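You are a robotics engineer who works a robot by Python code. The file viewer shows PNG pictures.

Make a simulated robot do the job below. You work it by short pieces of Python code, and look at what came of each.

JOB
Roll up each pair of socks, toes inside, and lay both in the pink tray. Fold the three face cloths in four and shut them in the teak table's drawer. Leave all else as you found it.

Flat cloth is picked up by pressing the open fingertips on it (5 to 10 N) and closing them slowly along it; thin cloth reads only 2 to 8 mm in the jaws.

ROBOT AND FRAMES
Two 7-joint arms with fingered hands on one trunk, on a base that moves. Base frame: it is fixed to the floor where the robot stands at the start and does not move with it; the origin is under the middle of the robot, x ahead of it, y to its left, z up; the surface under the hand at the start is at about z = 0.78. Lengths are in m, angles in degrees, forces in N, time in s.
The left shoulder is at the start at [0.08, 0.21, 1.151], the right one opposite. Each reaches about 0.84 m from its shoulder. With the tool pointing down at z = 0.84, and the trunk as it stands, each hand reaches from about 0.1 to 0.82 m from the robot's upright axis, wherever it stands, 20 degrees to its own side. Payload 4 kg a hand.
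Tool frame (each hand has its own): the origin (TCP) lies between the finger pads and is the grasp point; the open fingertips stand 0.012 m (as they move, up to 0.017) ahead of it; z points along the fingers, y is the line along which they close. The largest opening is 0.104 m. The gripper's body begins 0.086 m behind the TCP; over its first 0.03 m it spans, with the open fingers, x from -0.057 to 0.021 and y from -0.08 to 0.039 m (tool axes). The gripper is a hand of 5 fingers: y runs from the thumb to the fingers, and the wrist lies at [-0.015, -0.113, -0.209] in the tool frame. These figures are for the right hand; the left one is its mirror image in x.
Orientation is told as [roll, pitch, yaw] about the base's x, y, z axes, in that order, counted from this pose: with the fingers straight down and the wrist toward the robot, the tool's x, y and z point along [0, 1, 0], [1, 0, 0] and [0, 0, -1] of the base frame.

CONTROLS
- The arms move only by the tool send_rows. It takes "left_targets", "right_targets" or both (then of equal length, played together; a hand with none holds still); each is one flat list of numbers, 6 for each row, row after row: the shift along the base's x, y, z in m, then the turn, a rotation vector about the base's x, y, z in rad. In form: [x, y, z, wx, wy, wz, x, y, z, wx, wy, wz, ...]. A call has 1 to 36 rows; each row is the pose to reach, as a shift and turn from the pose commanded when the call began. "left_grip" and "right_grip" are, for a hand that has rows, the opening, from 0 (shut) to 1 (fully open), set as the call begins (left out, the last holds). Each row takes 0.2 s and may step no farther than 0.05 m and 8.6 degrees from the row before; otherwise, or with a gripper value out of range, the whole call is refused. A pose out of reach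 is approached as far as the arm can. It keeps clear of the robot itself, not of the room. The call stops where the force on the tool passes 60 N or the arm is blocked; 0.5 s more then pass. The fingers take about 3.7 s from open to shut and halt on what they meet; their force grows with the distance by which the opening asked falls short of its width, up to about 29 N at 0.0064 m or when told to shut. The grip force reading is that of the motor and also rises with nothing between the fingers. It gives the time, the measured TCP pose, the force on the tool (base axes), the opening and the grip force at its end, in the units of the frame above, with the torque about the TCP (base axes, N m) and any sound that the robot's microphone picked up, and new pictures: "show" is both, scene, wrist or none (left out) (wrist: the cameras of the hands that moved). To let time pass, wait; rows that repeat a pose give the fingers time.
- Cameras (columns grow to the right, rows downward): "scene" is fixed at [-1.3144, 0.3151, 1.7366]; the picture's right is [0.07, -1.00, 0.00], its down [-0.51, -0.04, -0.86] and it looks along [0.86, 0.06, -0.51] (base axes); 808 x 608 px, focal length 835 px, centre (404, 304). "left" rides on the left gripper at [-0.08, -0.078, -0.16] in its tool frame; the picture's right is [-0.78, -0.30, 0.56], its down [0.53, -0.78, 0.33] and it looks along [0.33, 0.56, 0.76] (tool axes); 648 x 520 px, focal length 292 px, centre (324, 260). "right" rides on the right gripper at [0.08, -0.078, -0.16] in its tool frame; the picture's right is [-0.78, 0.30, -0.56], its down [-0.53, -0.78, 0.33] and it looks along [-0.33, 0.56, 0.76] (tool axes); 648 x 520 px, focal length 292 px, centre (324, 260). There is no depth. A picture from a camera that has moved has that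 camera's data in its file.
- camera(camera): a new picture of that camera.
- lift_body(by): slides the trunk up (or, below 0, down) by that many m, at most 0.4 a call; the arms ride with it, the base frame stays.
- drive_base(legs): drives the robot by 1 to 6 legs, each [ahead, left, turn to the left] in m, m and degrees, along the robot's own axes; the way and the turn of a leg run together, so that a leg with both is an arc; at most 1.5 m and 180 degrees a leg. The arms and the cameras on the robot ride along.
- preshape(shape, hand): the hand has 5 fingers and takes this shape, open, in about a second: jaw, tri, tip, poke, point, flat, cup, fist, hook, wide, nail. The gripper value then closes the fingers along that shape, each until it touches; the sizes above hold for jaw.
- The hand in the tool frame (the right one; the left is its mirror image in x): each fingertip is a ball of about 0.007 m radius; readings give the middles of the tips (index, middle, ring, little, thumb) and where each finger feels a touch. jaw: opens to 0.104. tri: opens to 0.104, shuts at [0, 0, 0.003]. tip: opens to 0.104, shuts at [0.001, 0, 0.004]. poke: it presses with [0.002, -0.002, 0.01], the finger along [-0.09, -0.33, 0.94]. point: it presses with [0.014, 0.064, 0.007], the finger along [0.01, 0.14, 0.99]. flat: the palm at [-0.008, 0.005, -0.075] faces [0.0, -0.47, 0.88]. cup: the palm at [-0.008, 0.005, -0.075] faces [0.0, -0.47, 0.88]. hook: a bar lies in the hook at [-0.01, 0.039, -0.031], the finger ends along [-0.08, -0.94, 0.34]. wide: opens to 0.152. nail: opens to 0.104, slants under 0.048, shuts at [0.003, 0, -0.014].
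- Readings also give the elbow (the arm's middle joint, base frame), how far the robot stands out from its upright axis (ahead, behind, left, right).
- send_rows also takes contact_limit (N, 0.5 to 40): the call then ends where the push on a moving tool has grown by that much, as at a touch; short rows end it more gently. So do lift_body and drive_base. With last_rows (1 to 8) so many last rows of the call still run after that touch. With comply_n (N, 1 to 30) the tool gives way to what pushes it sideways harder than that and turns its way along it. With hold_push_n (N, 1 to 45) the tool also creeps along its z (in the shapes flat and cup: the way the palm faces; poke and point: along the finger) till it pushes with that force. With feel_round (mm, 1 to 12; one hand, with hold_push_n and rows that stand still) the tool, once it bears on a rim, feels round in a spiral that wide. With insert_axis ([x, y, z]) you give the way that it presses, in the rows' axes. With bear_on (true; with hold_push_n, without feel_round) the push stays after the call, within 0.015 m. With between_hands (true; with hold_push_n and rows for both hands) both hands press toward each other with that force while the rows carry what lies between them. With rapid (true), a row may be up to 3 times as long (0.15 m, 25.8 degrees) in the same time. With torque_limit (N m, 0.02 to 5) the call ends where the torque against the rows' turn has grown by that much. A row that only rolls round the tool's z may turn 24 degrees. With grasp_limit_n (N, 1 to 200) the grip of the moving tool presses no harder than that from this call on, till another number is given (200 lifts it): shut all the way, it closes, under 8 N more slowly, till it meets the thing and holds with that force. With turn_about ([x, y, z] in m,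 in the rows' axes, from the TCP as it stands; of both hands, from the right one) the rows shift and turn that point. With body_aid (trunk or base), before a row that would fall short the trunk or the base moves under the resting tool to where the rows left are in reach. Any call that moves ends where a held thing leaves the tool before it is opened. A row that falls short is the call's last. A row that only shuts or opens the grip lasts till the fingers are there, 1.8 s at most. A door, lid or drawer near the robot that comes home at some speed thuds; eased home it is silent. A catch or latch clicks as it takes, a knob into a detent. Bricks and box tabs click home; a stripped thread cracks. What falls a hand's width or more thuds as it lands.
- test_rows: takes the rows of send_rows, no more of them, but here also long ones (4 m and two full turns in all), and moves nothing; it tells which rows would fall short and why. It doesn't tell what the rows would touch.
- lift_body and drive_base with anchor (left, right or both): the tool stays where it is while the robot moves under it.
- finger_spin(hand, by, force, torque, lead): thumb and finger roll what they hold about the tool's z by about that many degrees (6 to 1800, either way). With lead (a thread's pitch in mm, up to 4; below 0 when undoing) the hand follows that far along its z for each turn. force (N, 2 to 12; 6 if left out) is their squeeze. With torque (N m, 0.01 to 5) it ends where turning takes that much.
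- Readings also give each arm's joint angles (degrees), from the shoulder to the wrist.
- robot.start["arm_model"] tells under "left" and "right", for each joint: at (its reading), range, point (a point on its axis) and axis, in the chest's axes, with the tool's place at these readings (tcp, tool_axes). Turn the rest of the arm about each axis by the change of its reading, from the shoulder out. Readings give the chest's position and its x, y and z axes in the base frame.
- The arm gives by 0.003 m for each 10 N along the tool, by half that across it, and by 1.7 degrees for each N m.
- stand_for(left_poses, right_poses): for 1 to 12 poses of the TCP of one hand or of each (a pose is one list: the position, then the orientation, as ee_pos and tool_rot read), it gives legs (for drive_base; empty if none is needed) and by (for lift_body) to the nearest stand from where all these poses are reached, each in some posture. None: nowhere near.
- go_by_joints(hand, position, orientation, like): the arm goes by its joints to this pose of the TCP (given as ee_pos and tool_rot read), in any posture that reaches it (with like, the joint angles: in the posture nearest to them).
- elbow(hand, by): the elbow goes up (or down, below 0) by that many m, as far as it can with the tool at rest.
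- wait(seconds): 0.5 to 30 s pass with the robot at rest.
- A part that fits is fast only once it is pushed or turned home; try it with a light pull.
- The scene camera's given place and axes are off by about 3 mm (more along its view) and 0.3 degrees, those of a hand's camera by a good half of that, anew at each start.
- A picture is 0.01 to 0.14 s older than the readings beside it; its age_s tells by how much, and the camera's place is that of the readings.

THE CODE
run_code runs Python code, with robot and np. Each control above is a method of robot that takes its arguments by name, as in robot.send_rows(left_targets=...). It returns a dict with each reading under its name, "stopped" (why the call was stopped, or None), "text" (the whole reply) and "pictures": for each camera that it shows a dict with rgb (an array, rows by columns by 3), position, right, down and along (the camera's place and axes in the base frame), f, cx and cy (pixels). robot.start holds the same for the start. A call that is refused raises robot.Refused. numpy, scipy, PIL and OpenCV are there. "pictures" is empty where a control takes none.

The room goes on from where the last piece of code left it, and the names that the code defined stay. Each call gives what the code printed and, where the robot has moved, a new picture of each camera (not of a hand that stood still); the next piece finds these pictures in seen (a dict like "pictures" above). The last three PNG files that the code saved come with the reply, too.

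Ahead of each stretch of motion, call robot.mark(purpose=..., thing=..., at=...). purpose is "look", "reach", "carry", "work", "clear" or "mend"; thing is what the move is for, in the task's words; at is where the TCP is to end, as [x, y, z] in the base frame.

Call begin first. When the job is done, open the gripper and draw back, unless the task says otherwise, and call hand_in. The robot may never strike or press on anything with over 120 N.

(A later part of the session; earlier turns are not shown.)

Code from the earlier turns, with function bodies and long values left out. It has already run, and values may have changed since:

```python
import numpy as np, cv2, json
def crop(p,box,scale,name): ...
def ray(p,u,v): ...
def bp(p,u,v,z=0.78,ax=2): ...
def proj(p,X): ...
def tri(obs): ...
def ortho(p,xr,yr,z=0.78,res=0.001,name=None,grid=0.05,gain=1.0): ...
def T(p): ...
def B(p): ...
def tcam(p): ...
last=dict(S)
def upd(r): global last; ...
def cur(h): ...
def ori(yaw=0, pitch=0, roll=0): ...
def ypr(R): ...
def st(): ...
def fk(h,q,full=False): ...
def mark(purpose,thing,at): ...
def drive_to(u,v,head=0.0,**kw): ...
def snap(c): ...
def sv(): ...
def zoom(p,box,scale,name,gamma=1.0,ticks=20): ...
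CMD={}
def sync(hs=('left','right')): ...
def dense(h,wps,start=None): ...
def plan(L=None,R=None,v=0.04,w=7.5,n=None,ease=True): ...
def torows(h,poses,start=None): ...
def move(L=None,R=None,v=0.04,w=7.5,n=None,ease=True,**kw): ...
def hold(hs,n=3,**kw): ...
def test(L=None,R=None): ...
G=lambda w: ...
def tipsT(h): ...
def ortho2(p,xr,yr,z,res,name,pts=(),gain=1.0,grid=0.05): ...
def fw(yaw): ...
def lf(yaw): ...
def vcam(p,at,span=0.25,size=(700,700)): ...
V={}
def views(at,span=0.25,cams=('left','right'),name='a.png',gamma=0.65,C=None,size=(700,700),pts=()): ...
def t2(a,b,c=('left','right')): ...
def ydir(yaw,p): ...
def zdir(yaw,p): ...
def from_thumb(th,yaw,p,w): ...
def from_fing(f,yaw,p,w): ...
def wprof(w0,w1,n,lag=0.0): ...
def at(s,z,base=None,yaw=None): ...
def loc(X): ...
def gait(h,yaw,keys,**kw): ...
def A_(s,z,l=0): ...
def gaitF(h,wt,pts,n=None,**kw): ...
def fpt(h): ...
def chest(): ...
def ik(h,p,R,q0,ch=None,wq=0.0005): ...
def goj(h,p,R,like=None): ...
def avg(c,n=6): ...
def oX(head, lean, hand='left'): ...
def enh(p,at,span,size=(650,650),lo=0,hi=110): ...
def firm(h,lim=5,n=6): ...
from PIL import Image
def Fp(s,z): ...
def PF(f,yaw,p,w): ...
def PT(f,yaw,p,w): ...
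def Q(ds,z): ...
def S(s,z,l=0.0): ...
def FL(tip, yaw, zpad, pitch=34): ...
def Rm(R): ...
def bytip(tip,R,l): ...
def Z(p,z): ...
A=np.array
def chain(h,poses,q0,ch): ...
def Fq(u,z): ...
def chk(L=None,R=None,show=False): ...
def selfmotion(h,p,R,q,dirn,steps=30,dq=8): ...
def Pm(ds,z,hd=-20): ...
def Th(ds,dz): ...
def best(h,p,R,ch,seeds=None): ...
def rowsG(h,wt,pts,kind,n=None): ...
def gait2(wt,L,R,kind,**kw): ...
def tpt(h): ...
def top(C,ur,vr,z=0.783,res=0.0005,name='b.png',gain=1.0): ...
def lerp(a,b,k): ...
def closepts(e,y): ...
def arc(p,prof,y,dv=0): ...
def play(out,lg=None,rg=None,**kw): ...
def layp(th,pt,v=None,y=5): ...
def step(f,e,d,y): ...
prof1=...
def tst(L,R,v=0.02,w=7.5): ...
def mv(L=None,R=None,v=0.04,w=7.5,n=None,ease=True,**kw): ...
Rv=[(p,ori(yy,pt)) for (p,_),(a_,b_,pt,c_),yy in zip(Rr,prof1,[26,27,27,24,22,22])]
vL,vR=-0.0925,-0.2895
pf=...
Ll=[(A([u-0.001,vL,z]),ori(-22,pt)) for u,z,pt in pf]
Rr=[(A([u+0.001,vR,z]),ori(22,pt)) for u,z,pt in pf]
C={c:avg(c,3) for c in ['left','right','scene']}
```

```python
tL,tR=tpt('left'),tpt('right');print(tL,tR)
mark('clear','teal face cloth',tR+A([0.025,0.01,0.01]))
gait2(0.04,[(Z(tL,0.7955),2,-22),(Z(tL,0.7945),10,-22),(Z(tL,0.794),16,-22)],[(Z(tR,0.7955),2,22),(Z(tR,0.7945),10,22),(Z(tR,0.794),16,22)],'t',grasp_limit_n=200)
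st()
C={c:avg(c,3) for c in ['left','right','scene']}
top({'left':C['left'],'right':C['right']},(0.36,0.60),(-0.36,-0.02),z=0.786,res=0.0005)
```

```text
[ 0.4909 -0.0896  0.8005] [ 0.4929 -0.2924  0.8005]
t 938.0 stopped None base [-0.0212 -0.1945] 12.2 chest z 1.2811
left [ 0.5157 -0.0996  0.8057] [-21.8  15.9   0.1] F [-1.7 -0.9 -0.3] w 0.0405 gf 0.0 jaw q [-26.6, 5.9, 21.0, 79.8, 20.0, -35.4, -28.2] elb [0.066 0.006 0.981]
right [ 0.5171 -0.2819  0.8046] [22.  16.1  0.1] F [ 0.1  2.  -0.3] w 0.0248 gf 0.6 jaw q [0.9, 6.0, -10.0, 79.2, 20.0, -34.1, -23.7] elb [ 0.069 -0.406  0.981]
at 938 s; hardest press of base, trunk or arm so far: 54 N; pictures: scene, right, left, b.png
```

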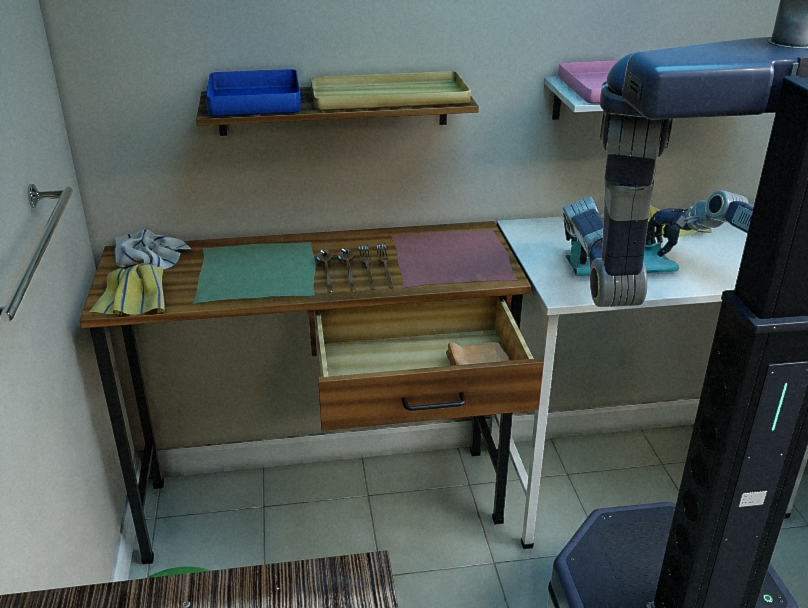

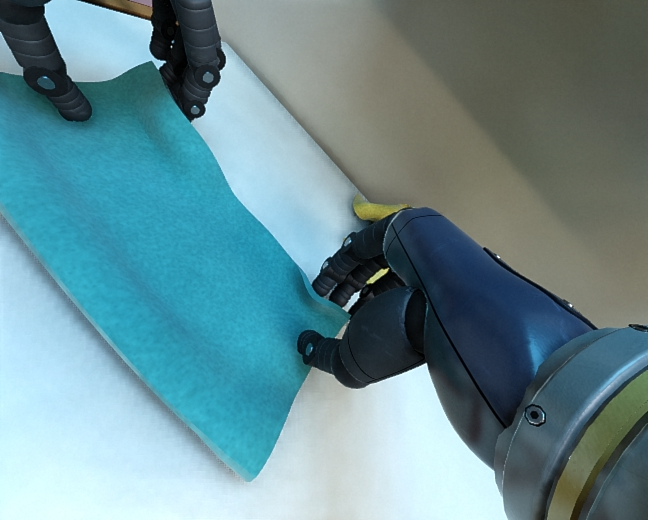

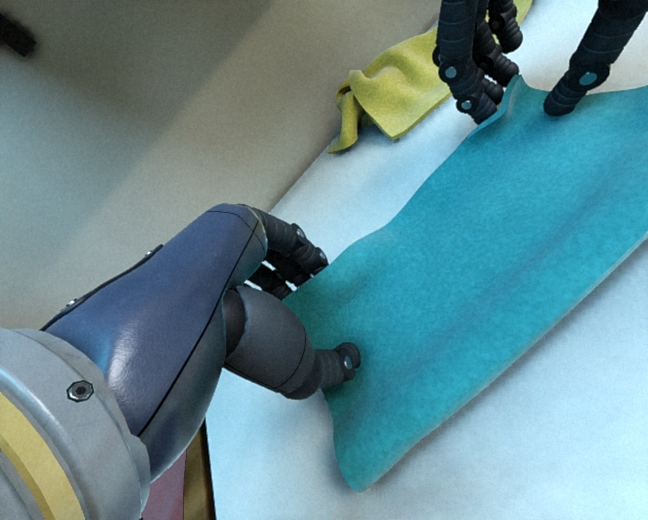

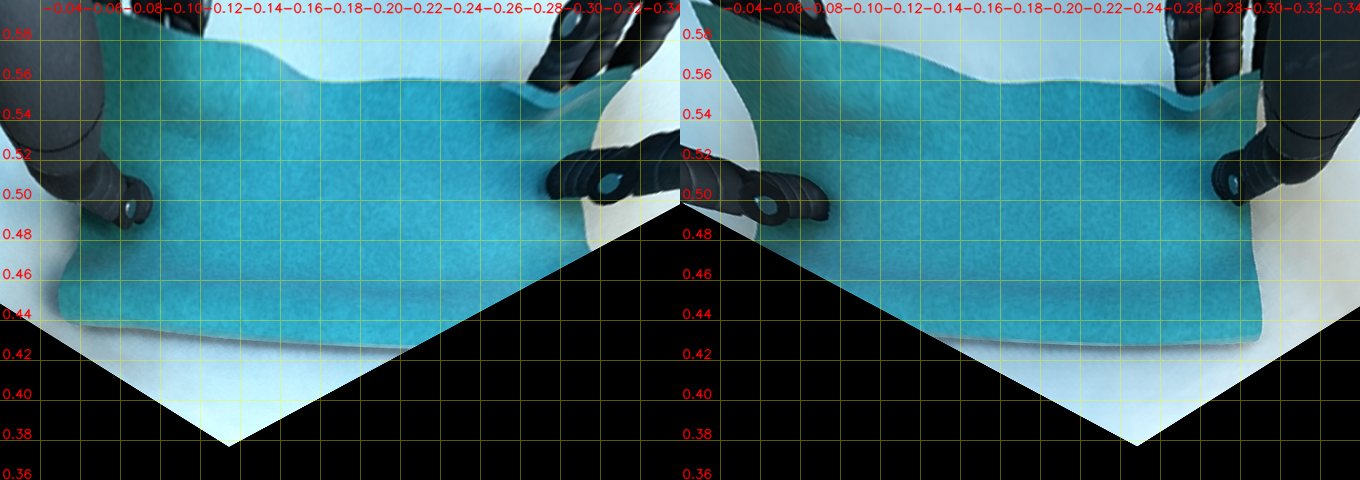

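```python
print(tipsT('left'),tipsT('right'))
views(A([0.51,-0.19,0.795]),0.36,cams=('left','right'),name='a.png',C=C)
Vs=vcam(C['scene'],A([0.50,-0.19,0.79]),0.4,(900,600));Image.fromarray(Vs['rgb']).save('b.png')
```

```text
[[ 0.5389 -0.1159  0.8088]
 [ 0.5447 -0.099   0.8092]
 [ 0.5505 -0.0833  0.8136]
 [ 0.5553 -0.0689  0.8262]
 [ 0.4907 -0.0899  0.7948]] [[ 0.5327 -0.2693  0.8059]
 [ 0.5388 -0.2844  0.806 ]
 [ 0.5415 -0.3007  0.8086]
 [ 0.545  -0.316   0.8205]
 [ 0.4998 -0.2887  0.7967]]
at 938 s; hardest press of base, trunk or arm so far: 54 N; pictures: a.png, b.png
```

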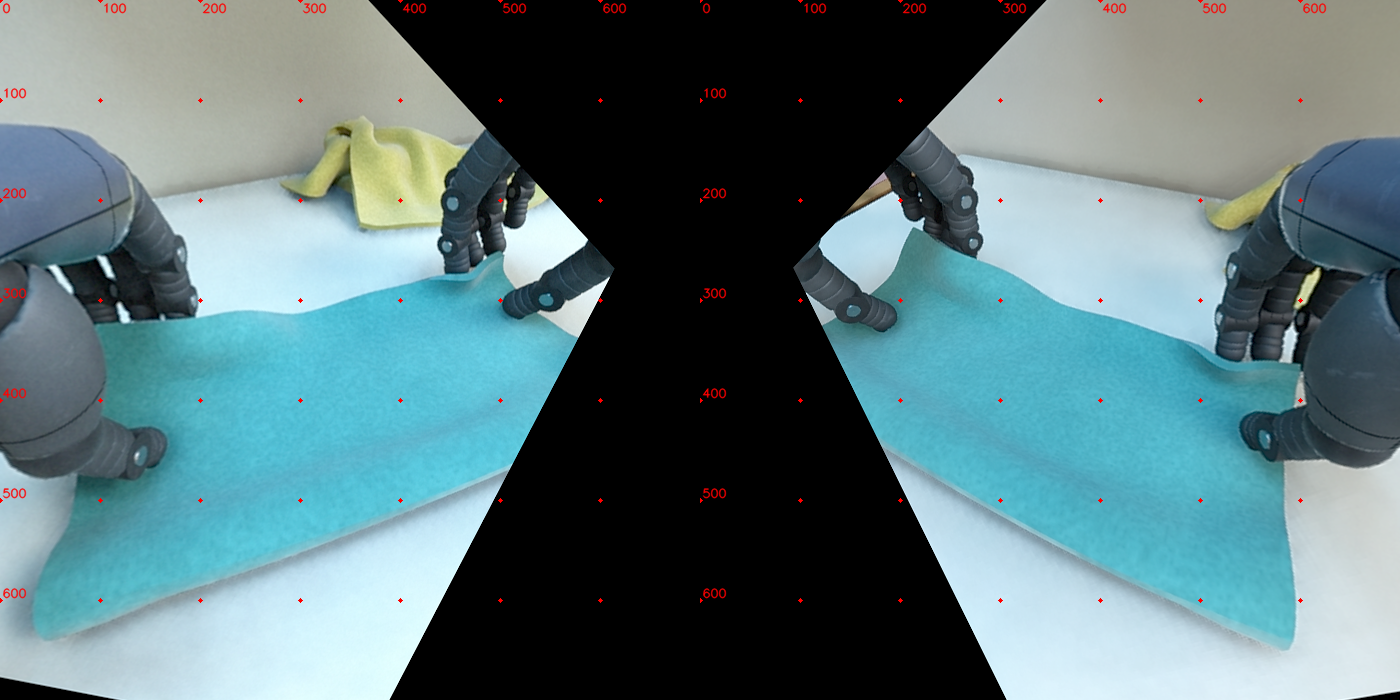

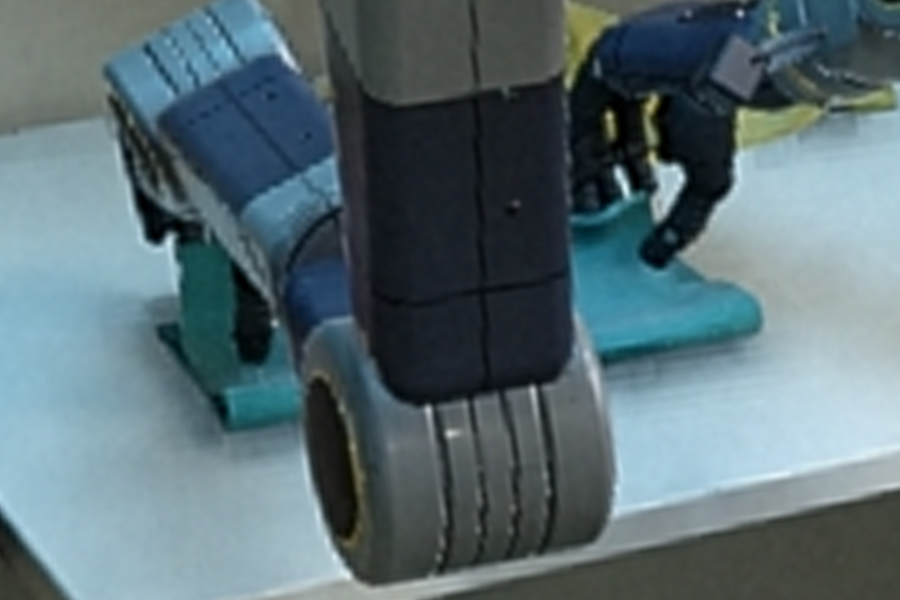

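```python
print('bottom left corner',bp(Vs,160,326,0.782),'fold left',bp(Vs,228,428,0.781),'fold right',bp(Vs,755,332,0.781))
print('yellow corner',bp(Vs,895,108,0.781))
t2((502,253),(599,367));t2((298,312),(358,302))
print('left top corner',tri([(Vs,180,238),(V['right'],213,229)]))
print(bp(V['left'],45,637,0.786),bp(V['right'],588,648,0.786))
```

```text
bottom left corner [ 0.5443 -0.0689  0.782 ] fold left [ 0.4449 -0.0611  0.781 ] fold right [ 0.4317 -0.3073  0.781 ]
yellow corner [ 0.6165 -0.4815  0.781 ]
[ 0.531  -0.2994  0.8126] err 0.0005
[ 0.5508 -0.1759  0.7939] err 0.0005
left top corner (array([ 0.5456, -0.0802,  0.822 ]), [np.float64(0.0005491204664738952), np.float64(0.0005491204664740219)])
[ 0.4403 -0.0532  0.786 ] [ 0.4308 -0.3089  0.786 ]
at 938 s; hardest press of base, trunk or arm so far: 54 N; pictures: none, as the robot has not moved
```

```python
pL,RL=CMD['left'];pR,RR=CMD['right']
mark('mend','teal face cloth',pR)
n=8
play({'left':[(pL+A([-0.002*k/n,0,0.001 if k<4 else -0.002]),ori(-22,16-10*k/n)) for k in range(1,n+1)],'right':[(pR+A([-0.004*k/n,0,0.001 if k<4 else -0.001]),ori(22,16-10*k/n)) for k in range(1,n+1)]},lg=0.0,rg=0.0,grasp_limit_n=12)
firm('left');firm('right');st()
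C={c:avg(c,3) for c in ['left','right','scene']}
views(A([0.50,-0.19,0.80]),0.36,cams=('left','right'),name='a.png',C=C)
top({'left':C['left'],'right':C['right']},(0.38,0.60),(-0.36,-0.02),z=0.783,res=0.0005)
```

```text
left grip 12.1 0.0 [[-0.0069, 0.0053, 0.0045], [0.0126, 0.0019, 0.0049], [0.0275, 0.0002, -0.0008], [0.0415, 0.0007, -0.0119], [-0.0004, -0.0117, 0.0052]]
right grip 11.9 0.0067 [[0.0063, 0.0089, 0.0037], [-0.011, 0.0089, 0.003], [-0.0266, 0.0056, -0.0003], [-0.0435, 0.0065, -0.0112], [0.0009, -0.0046, 0.0013]]
t 940.3 stopped None base [-0.0212 -0.1945] 12.2 chest z 1.2811
left [ 0.5131 -0.0994  0.8034] [-21.9   5.8   0. ] F [ 0.1 -1.1  0.5] w 0.0 gf 12.1 jaw q [-26.3, 11.8, 21.2, 78.4, 10.6, -48.8, -22.1] elb [ 0.093 -0.008  0.984]
right [ 0.5135 -0.282   0.8037] [22.   5.9  0. ] F [-1.9  3.3  0.1] w 0.0067 gf 11.9 jaw q [-1.1, 11.4, -10.3, 78.3, 12.0, -47.6, -14.7] elb [ 0.098 -0.406  0.983]
at 941 s; hardest press of base, trunk or arm so far: 54 N; pictures: scene, right, left, a.png, b.png
```

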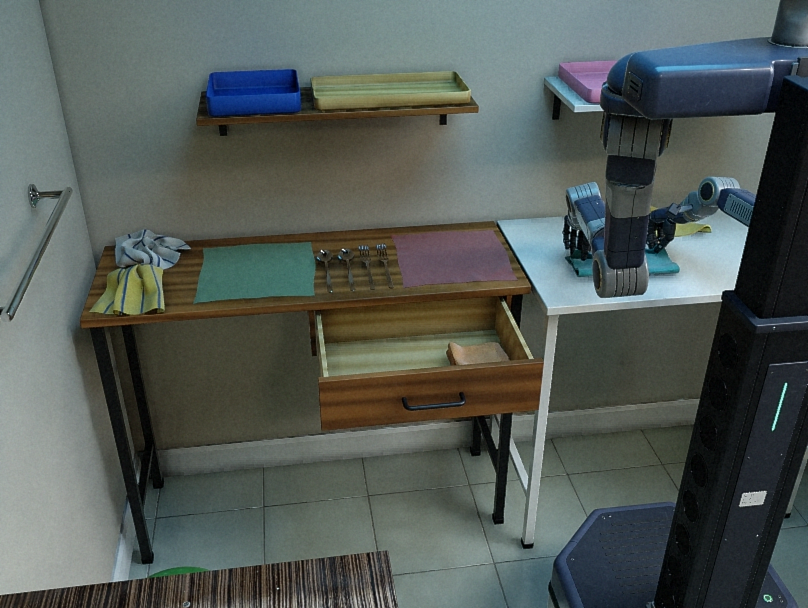

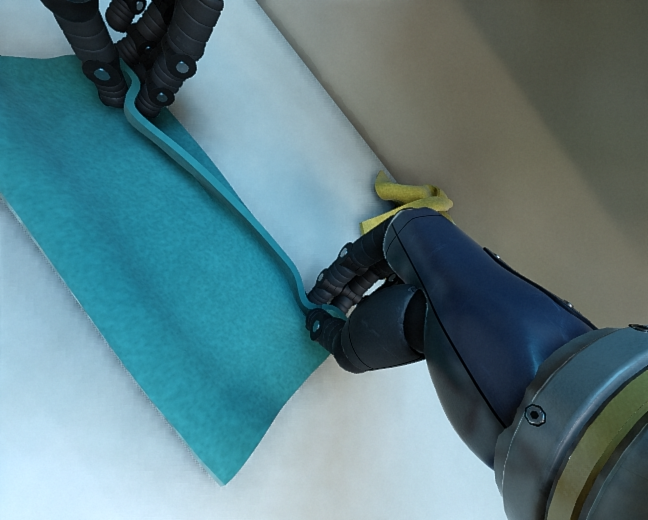

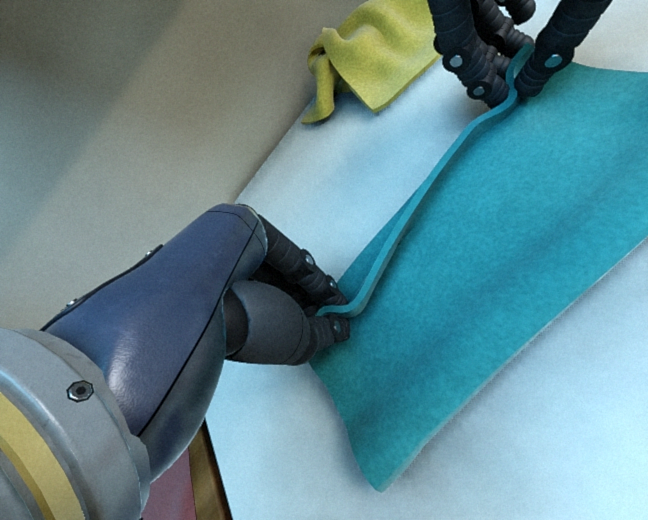

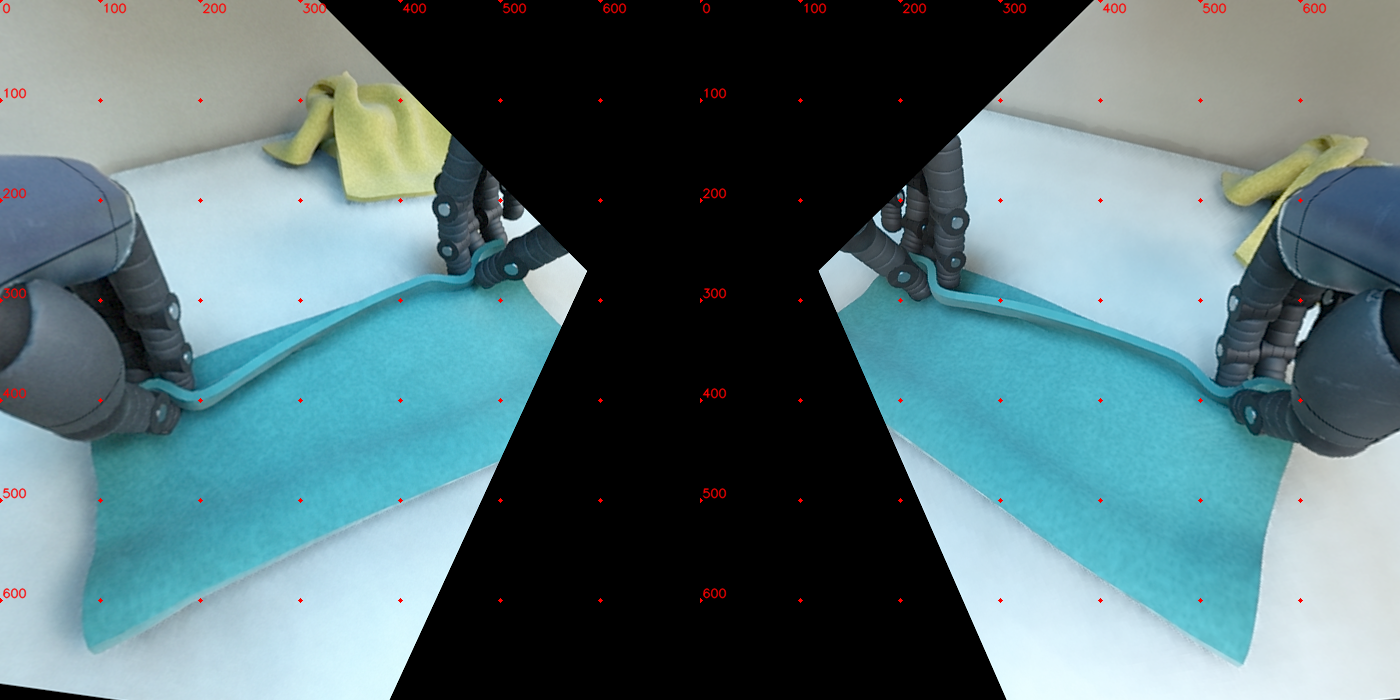

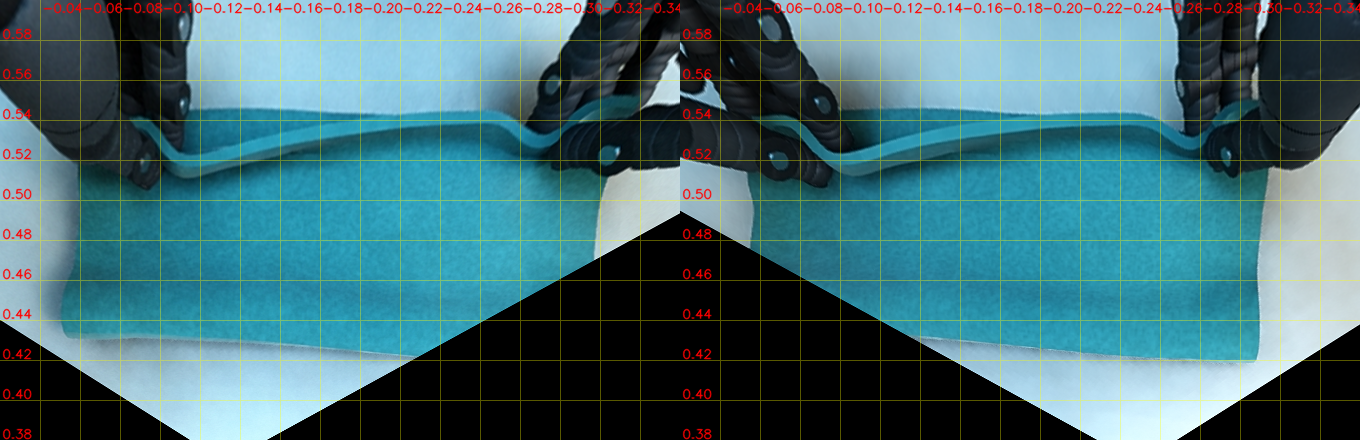

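```python
pL,RL=CMD['left'];pR,RR=CMD['right']
mark('clear','teal face cloth',pR+A([0.01,0,0]))
play({'left':[(pL+A([0,0,-0.001*k]),RL) for k in (1,2,3)],'right':[(pR+A([0,0,-0.001*k]),RR) for k in (1,2,3)]},lg=G(0.016),rg=G(0.016),grasp_limit_n=200)
print(last['left_width'],last['right_width'])
tL,tR=tpt('left'),tpt('right');print(tL,tR)
gait2(0.042,[(Z(tL,0.7942),11,-22),(Z(tL,0.7938),16,-22)],[(Z(tR,0.7942),11,22),(Z(tR,0.7938),16,22)],'t')
st();print(tipsT('left')[4],tipsT('right')[4])
C={c:avg(c,3) for c in ['left','right','scene']}
top({'left':C['left'],'right':C['right']},(0.38,0.60),(-0.36,-0.02),z=0.786,res=0.0005)
```

```text
0.0141 0.0181
[ 0.4995 -0.0939  0.795 ] [ 0.4976 -0.2888  0.7958]
t 944.6 stopped None base [-0.0213 -0.1945] 12.2 chest z 1.2811
left [ 0.5247 -0.1032  0.8062] [-21.8  15.7  -0.1] F [ 0.4 -1.4  1.7] w 0.0426 gf 0.0 jaw q [-25.9, 7.9, 20.7, 78.0, 19.6, -35.8, -28.3] elb [0.075 0.001 0.981]
right [ 0.5235 -0.2791  0.8053] [21.8 15.7  0. ] F [-3.1  3.2  3.5] w 0.0409 gf 0.1 jaw q [0.3, 7.4, -10.2, 78.1, 18.4, -34.4, -21.6] elb [ 0.078 -0.406  0.981]
[ 0.4988 -0.0915  0.7948] [ 0.4995 -0.2895  0.7952]
at 945 s; hardest press of base, trunk or arm so far: 54 N; pictures: scene, right, left, b.png
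```

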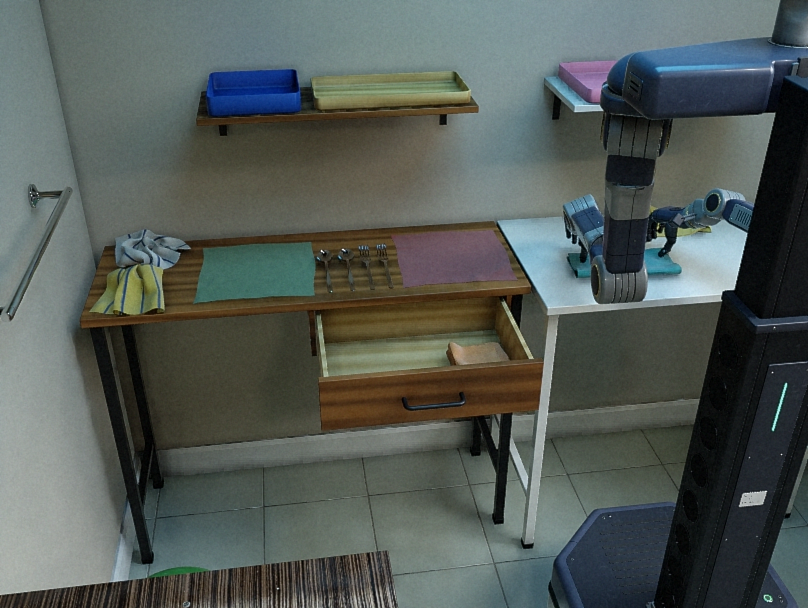

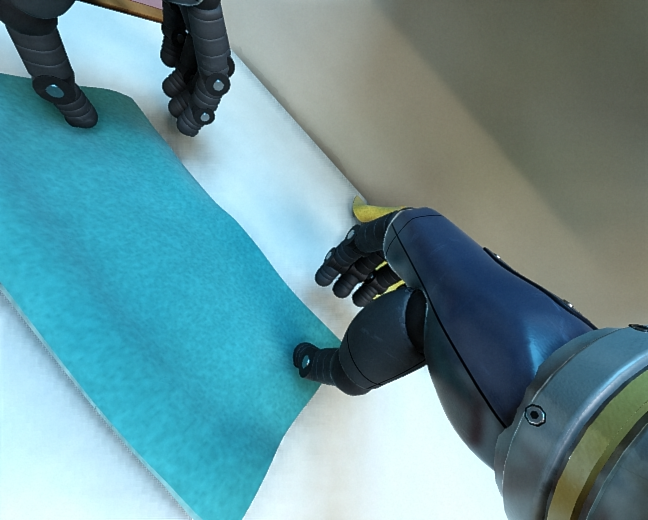

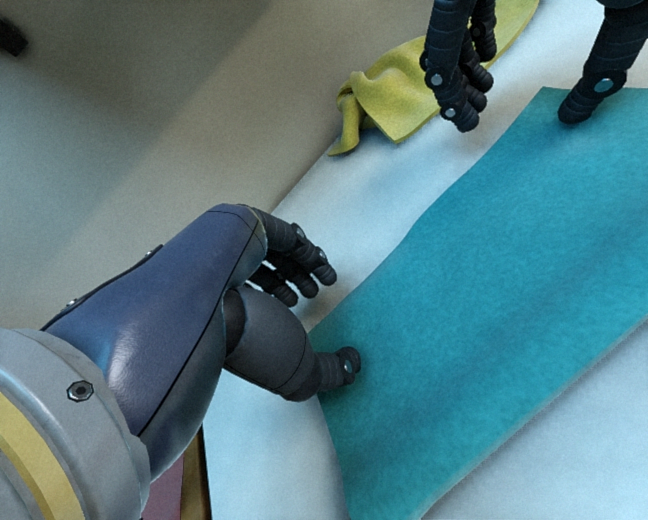

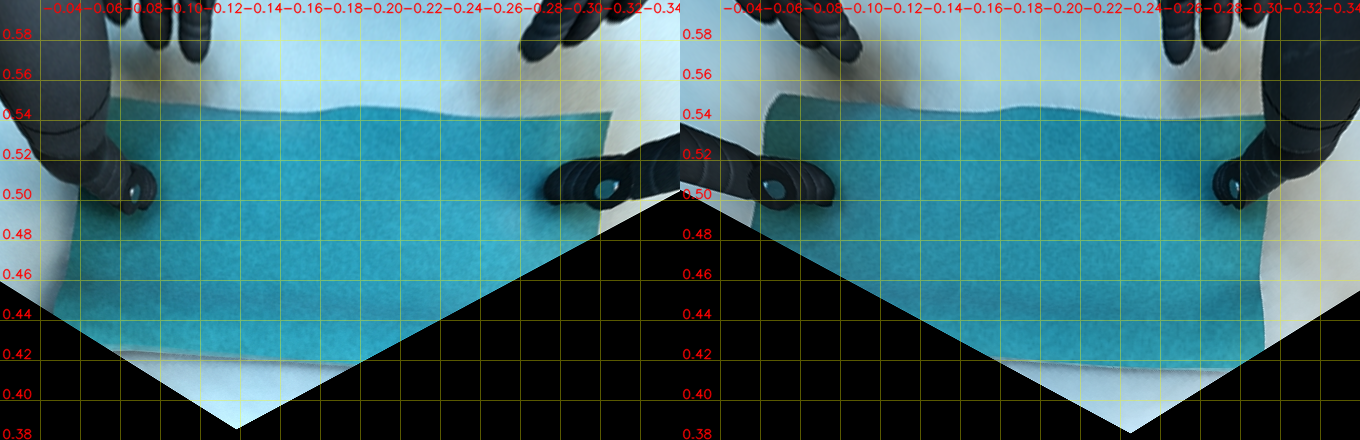

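```python
tL,tR=tpt('left'),tpt('right');w_=0.042
def rot90(tL,tR,cend,yL0,yL1,yR0,yR1,ang,w=0.042,z=0.7938,n=7):
    c0=(tL+tR)/2;d=(tL-tR)/2;L=[];R=[]
    for k in np.arange(1,n+1)/n:
        a=np.radians(ang*k);M=A([[np.cos(a),-np.sin(a),0],[np.sin(a),np.cos(a),0],[0,0,1]]);c=lerp(c0,A([cend[0],cend[1],c0[2]]),k)
        L.append(PT(Z(c+M@d,z),lerp(yL0,yL1,k),16,w));R.append(PT(Z(c-M@d,z),lerp(yR0,yR1,k),16,w))
    return L,R
Ll,Rr=rot90(tL,tR,(0.458,-0.17),-22,5,22,85,91)
mark('work','teal face cloth',Rr[-1][0])
mv(L=Ll,R=Rr,v=0.014,w=5)
st();print(tipsT('left')[4],tipsT('right')[4])
C={c:avg(c,3) for c in ['left','right','scene']}
top({'left':C['left'],'right':C['right']},(0.28,0.62),(-0.34,-0.04),z=0.787,res=0.0005)
```

```text
t 948.5 stopped None base [-0.0213 -0.1945] 12.2 chest z 1.2806
left [ 0.3876 -0.1687  0.8064] [ 5.  15.8 -0. ] F [ 0.6 -1.4 -0.7] w 0.0416 gf 0.2 jaw q [-40.4, -6.7, -7.7, 91.3, -49.8, -57.8, 70.2] elb [0.018 0.055 0.985]
right [ 0.5594 -0.1414  0.805 ] [85.2 15.7  0. ] F [-1.4  0.6  3.4] w 0.0424 gf 0.0 jaw q [-9.1, 53.6, -13.5, 11.5, 71.4, -62.1, -101.8] elb [ 0.286 -0.371  1.087]
[ 0.3605 -0.1703  0.7957] [ 0.5575 -0.1686  0.7937]
at 949 s; hardest press of base, trunk or arm so far: 54 N; pictures: scene, right, left, b.png
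```

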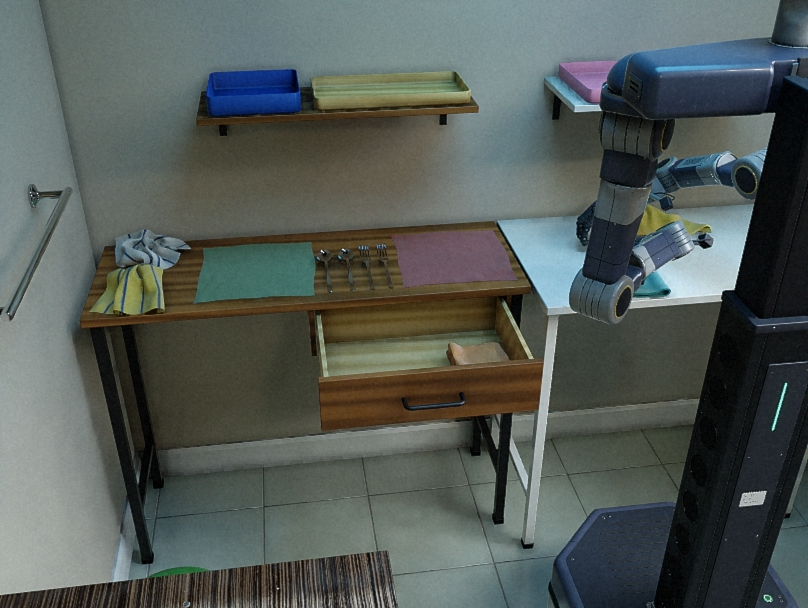

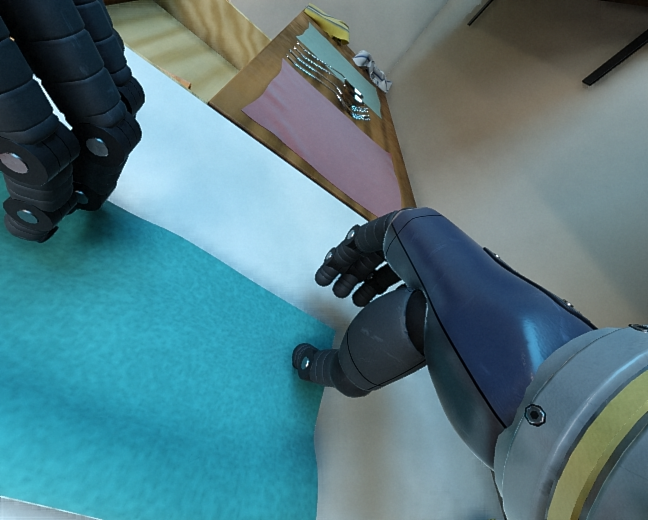

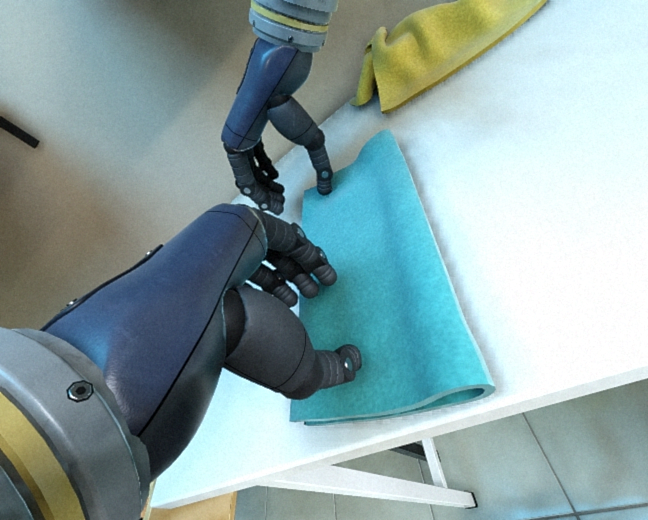

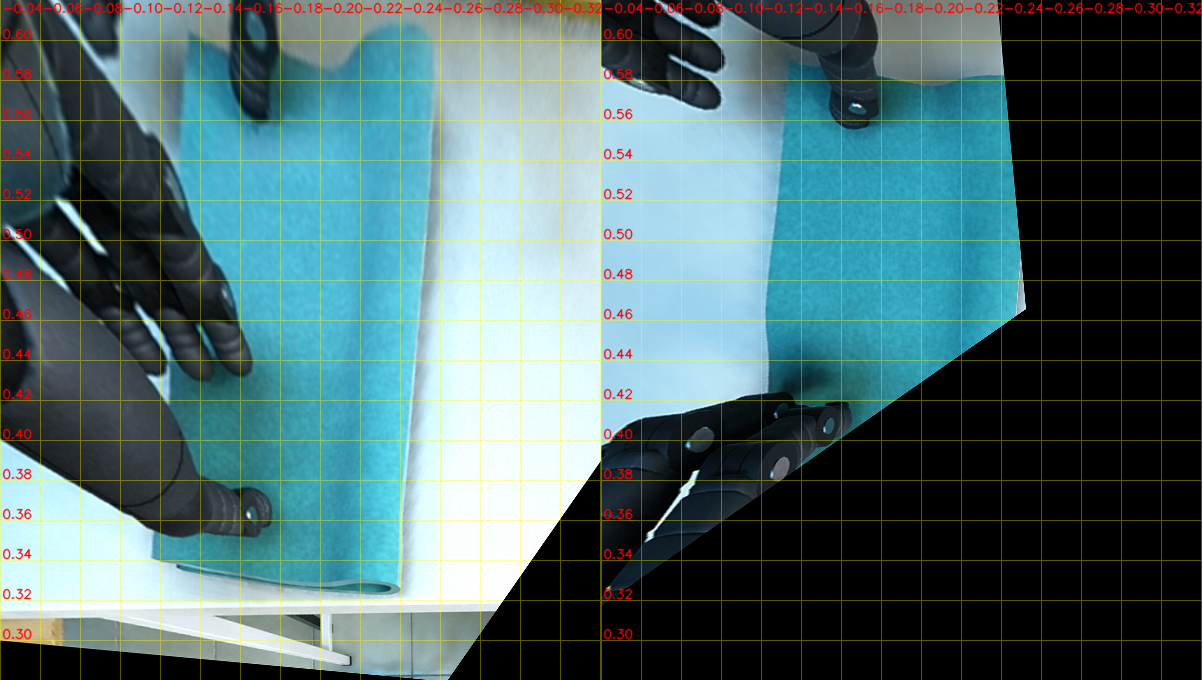

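```python
tL,tR=tpt('left'),tpt('right')
f=A([0.366,-0.184,0.7925]);y2=-8
Ll=[PT(Z(tL,0.818),5,16,0.045),PT(Z(tL-A([0.008,0.002,0]),0.838),3,17,0.05),PF(Z(f+A([0.022,0.003,0]),0.85),-3,22,0.06),PF(Z(f,0.825),y2,28,0.06),PF(Z(f,0.806),y2,30,0.06)]
Rr=[PT(Z(tR,0.818),85,16,0.042),PT(Z(tR-A([0.006,0.01,0]),0.838),84,16,0.042),(A([0.525,-0.23,0.858]),ori(82,17)),(A([0.485,-0.34,0.856]),ori(79,17)),(A([0.47,-0.40,0.85]),ori(78,17))]
mark('reach','teal face cloth',PF(f,y2,30,0.06)[0])
mv(L=Ll,R=Rr,v=0.022,lg=G(0.06))
st();print(tipsT('left'))
C={c:avg(c,3) for c in ['left','right','scene']}
top({'left':C['left'],'right':C['right']},(0.28,0.62),(-0.34,-0.04),z=0.787,res=0.0005)
```

```text
t 953.3 stopped None base [-0.0213 -0.1945] 12.2 chest z 1.2806
left [ 0.3324 -0.1793  0.7924] [-8.1 30.1  0.3] F [-0.2 -1.1  1. ] w 0.0588 gf 0.1 jaw q [-46.3, -19.7, -10.9, 88.5, -81.8, -46.2, 97.3] elb [-0.022  0.106  1.005]
right [ 0.471  -0.3991  0.8504] [78.2 17.1  0.3] F [-1.   3.5  2. ] w 0.043 gf 0.0 jaw q [30.8, 28.9, -13.5, 59.7, 60.2, -94.9, -95.8] elb [ 0.166 -0.472  1.009]
[[ 0.3649 -0.1898  0.8073]
 [ 0.3677 -0.1732  0.8071]
 [ 0.3685 -0.1566  0.81  ]
 [ 0.3659 -0.1419  0.8224]
 [ 0.3016 -0.1748  0.7699]]
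at 953 s; hardest press of base, trunk or arm so far: 54 N; pictures: scene, right, left, b.png
```

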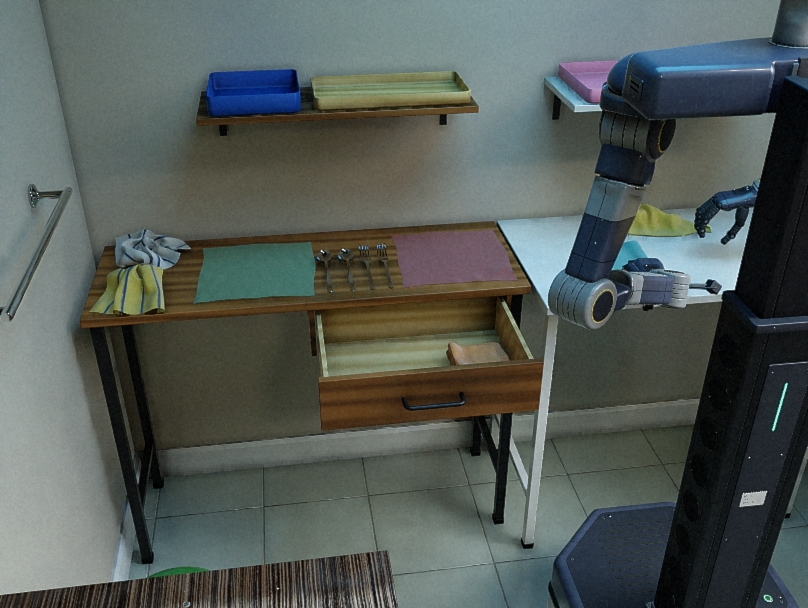

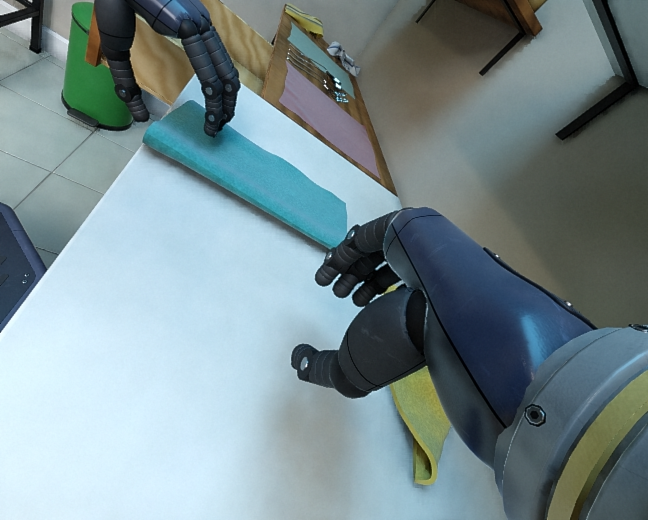

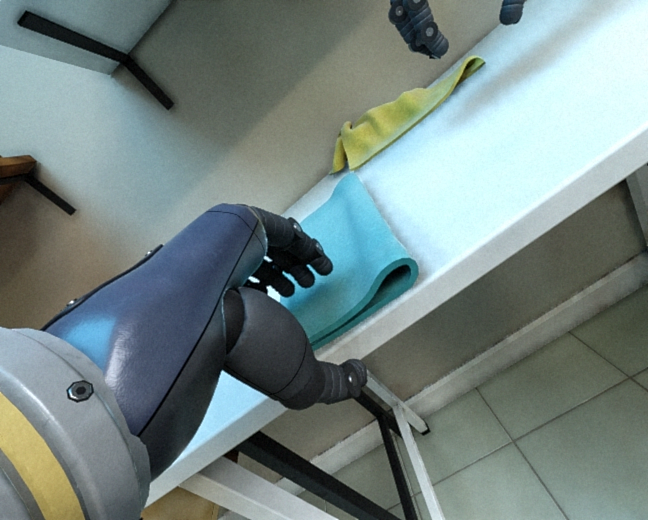

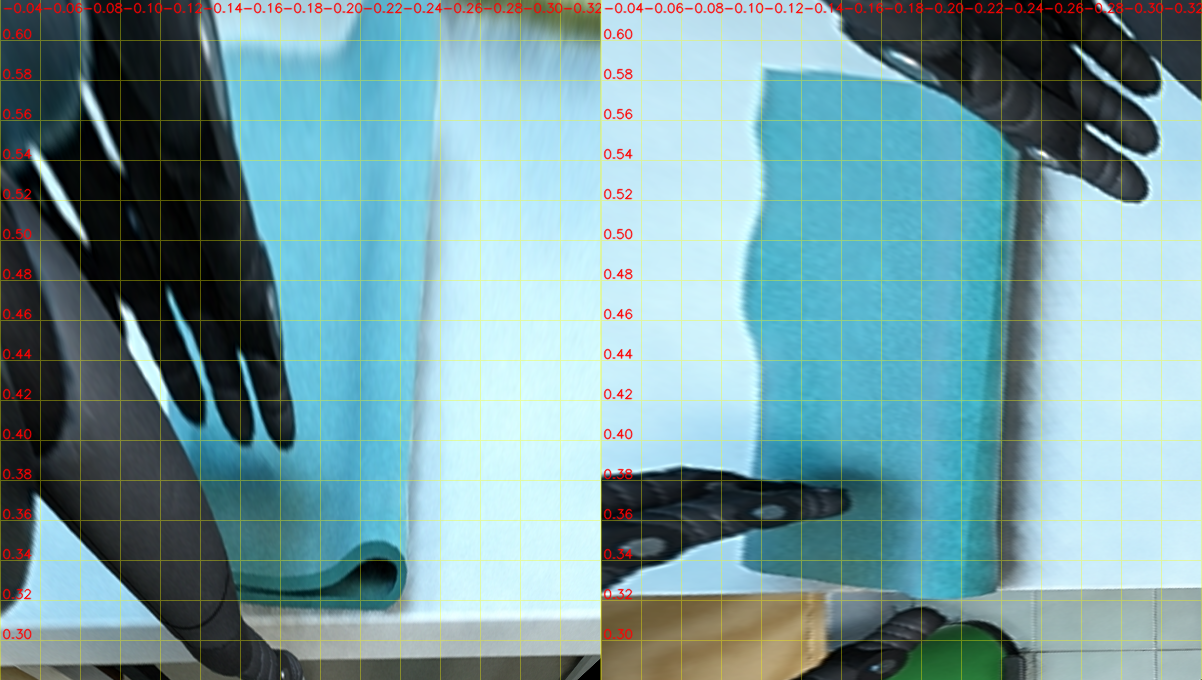

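```python
f=A([0.363,-0.183,0.7922]);e=A([0.3225,-0.181,0.7922])
mv(L=[PF(f,y2,30,0.06)],v=0.01)
print(T(last['left_wrist_force']))
mark('work','teal face cloth',PF(e,-7,50,0.06)[0])
mv(L=[PF(lerp(f,e,0.5),-7.5,40,0.06),PF(e,-7,50,0.06)],v=0.01,w=5)
st();print(tipsT('left'))
C={c:avg(c,3) for c in ['left','right']}
top({'right':C['right']},(0.26,0.60),(-0.32,-0.04),z=0.787,res=0.0005)
```

```text
[ 0.0686 -1.5509  2.    ]
t 956.5 stopped None base [-0.0213 -0.1945] 12.2 chest z 1.2806
left [ 0.2961 -0.1779  0.7673] [-7.2 49.9  0.1] F [-0.3  0.3  2.6] w 0.0588 gf 0.2 jaw q [-53.5, -15.1, -19.1, 63.4, -108.1, -72.3, 131.9] elb [0.005 0.099 0.996]
right [ 0.4708 -0.3991  0.8504] [78.2 17.1  0.3] F [-1.   3.5  2. ] w 0.043 gf 0.0 jaw q [30.8, 28.9, -13.5, 59.7, 60.2, -94.9, -95.8] elb [ 0.166 -0.472  1.009]
[[ 0.3218 -0.1871  0.7927]
 [ 0.3244 -0.1705  0.7926]
 [ 0.3241 -0.1537  0.7949]
 [ 0.3175 -0.1385  0.8049]
 [ 0.2747 -0.1751  0.7356]]
at 957 s; hardest press of base, trunk or arm so far: 54 N; pictures: scene, left, b.png
```

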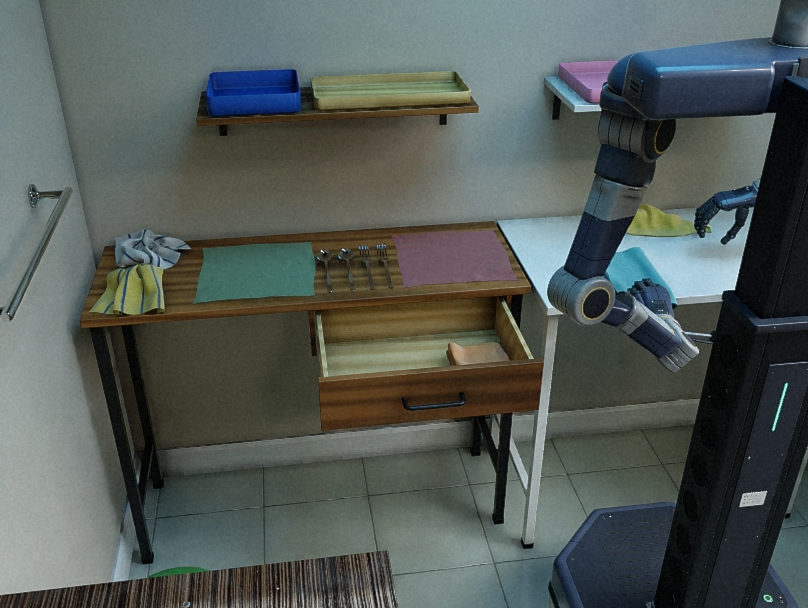

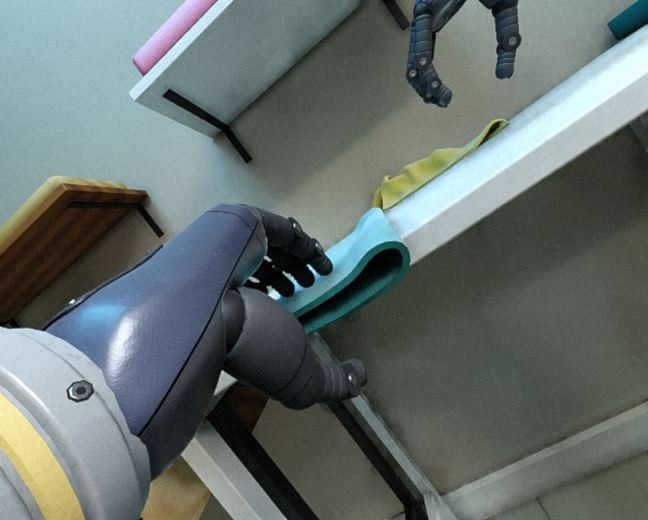

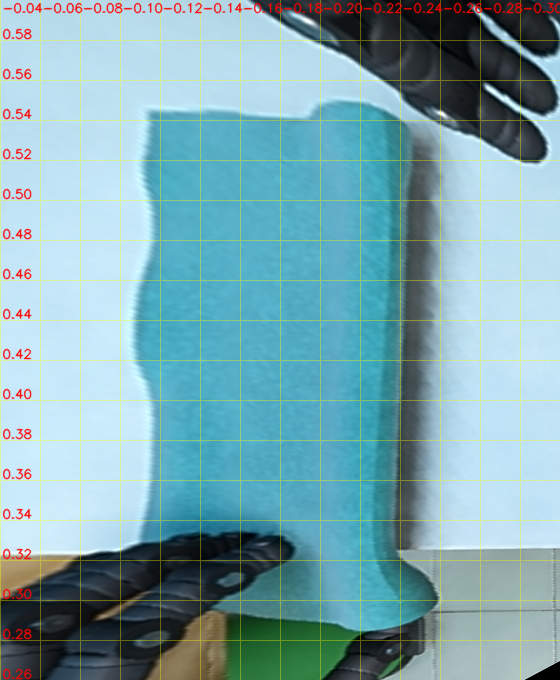

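```python
mark('reach','teal face cloth',e)
gaitF('left',0.0,closepts(e,-7),grasp_limit_n=12); firm('left')
p=CMD['left'][0].copy()
ok=last['left_fingertips'][4][1]<-0.0105
print(ok,p)
if ok:
    pr2=[(0.008,0.812,44,0,-7),(0.024,0.838,30,0.1,-6),(0.06,0.870,14,0.3,-4),(0.11,0.886,0,0.5,-2),(0.153,0.866,-10,0.75,0),(0.176,0.840,-16,0.9,0)]
    Ll=[(A([p[0]+du,p[1]-0.005*k,z]),ori(y,pt)) for du,z,pt,k,y in pr2]
    mark('work','teal face cloth',Ll[-1][0])
    mv(L=Ll,v=0.02)
st()
C={c:avg(c,3) for c in ['scene','left','right']}
Image.fromarray(C['right']['rgb']).save('a.png')
top({'left':C['left'],'right':C['right']},(0.36,0.60),(-0.32,-0.04),z=0.787)
```

```text
left grip 9.2 0.0 [[-0.0065, 0.003, 0.0042], [0.013, 0.0036, 0.0059], [0.0276, 0.0014, 0.0017], [0.0422, 0.0019, -0.0117], [0.0001, -0.0138, 0.0049]]
True [ 0.3109 -0.1796  0.7925]
t 963.3 stopped None base [-0.0212 -0.1945] 12.2 chest z 1.2806
left [ 0.4877 -0.1843  0.8406] [ -0.1 -16.    0.1] F [ 0.2 -1.8 -0.4] w 0.0 gf 11.7 jaw q [-26.8, 28.6, 0.7, 70.4, -9.6, -79.9, 26.1] elb [ 0.17  -0.04   1.008]
right [ 0.4709 -0.3994  0.8501] [78.2 17.1  0.3] F [-1.   3.5  1.9] w 0.043 gf 0.1 jaw q [30.9, 28.8, -13.5, 60.0, 60.2, -95.0, -95.8] elb [ 0.165 -0.471  1.008]
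at 963 s; hardest press of base, trunk or arm so far: 54 N; pictures: scene, left, a.png, b.png
```

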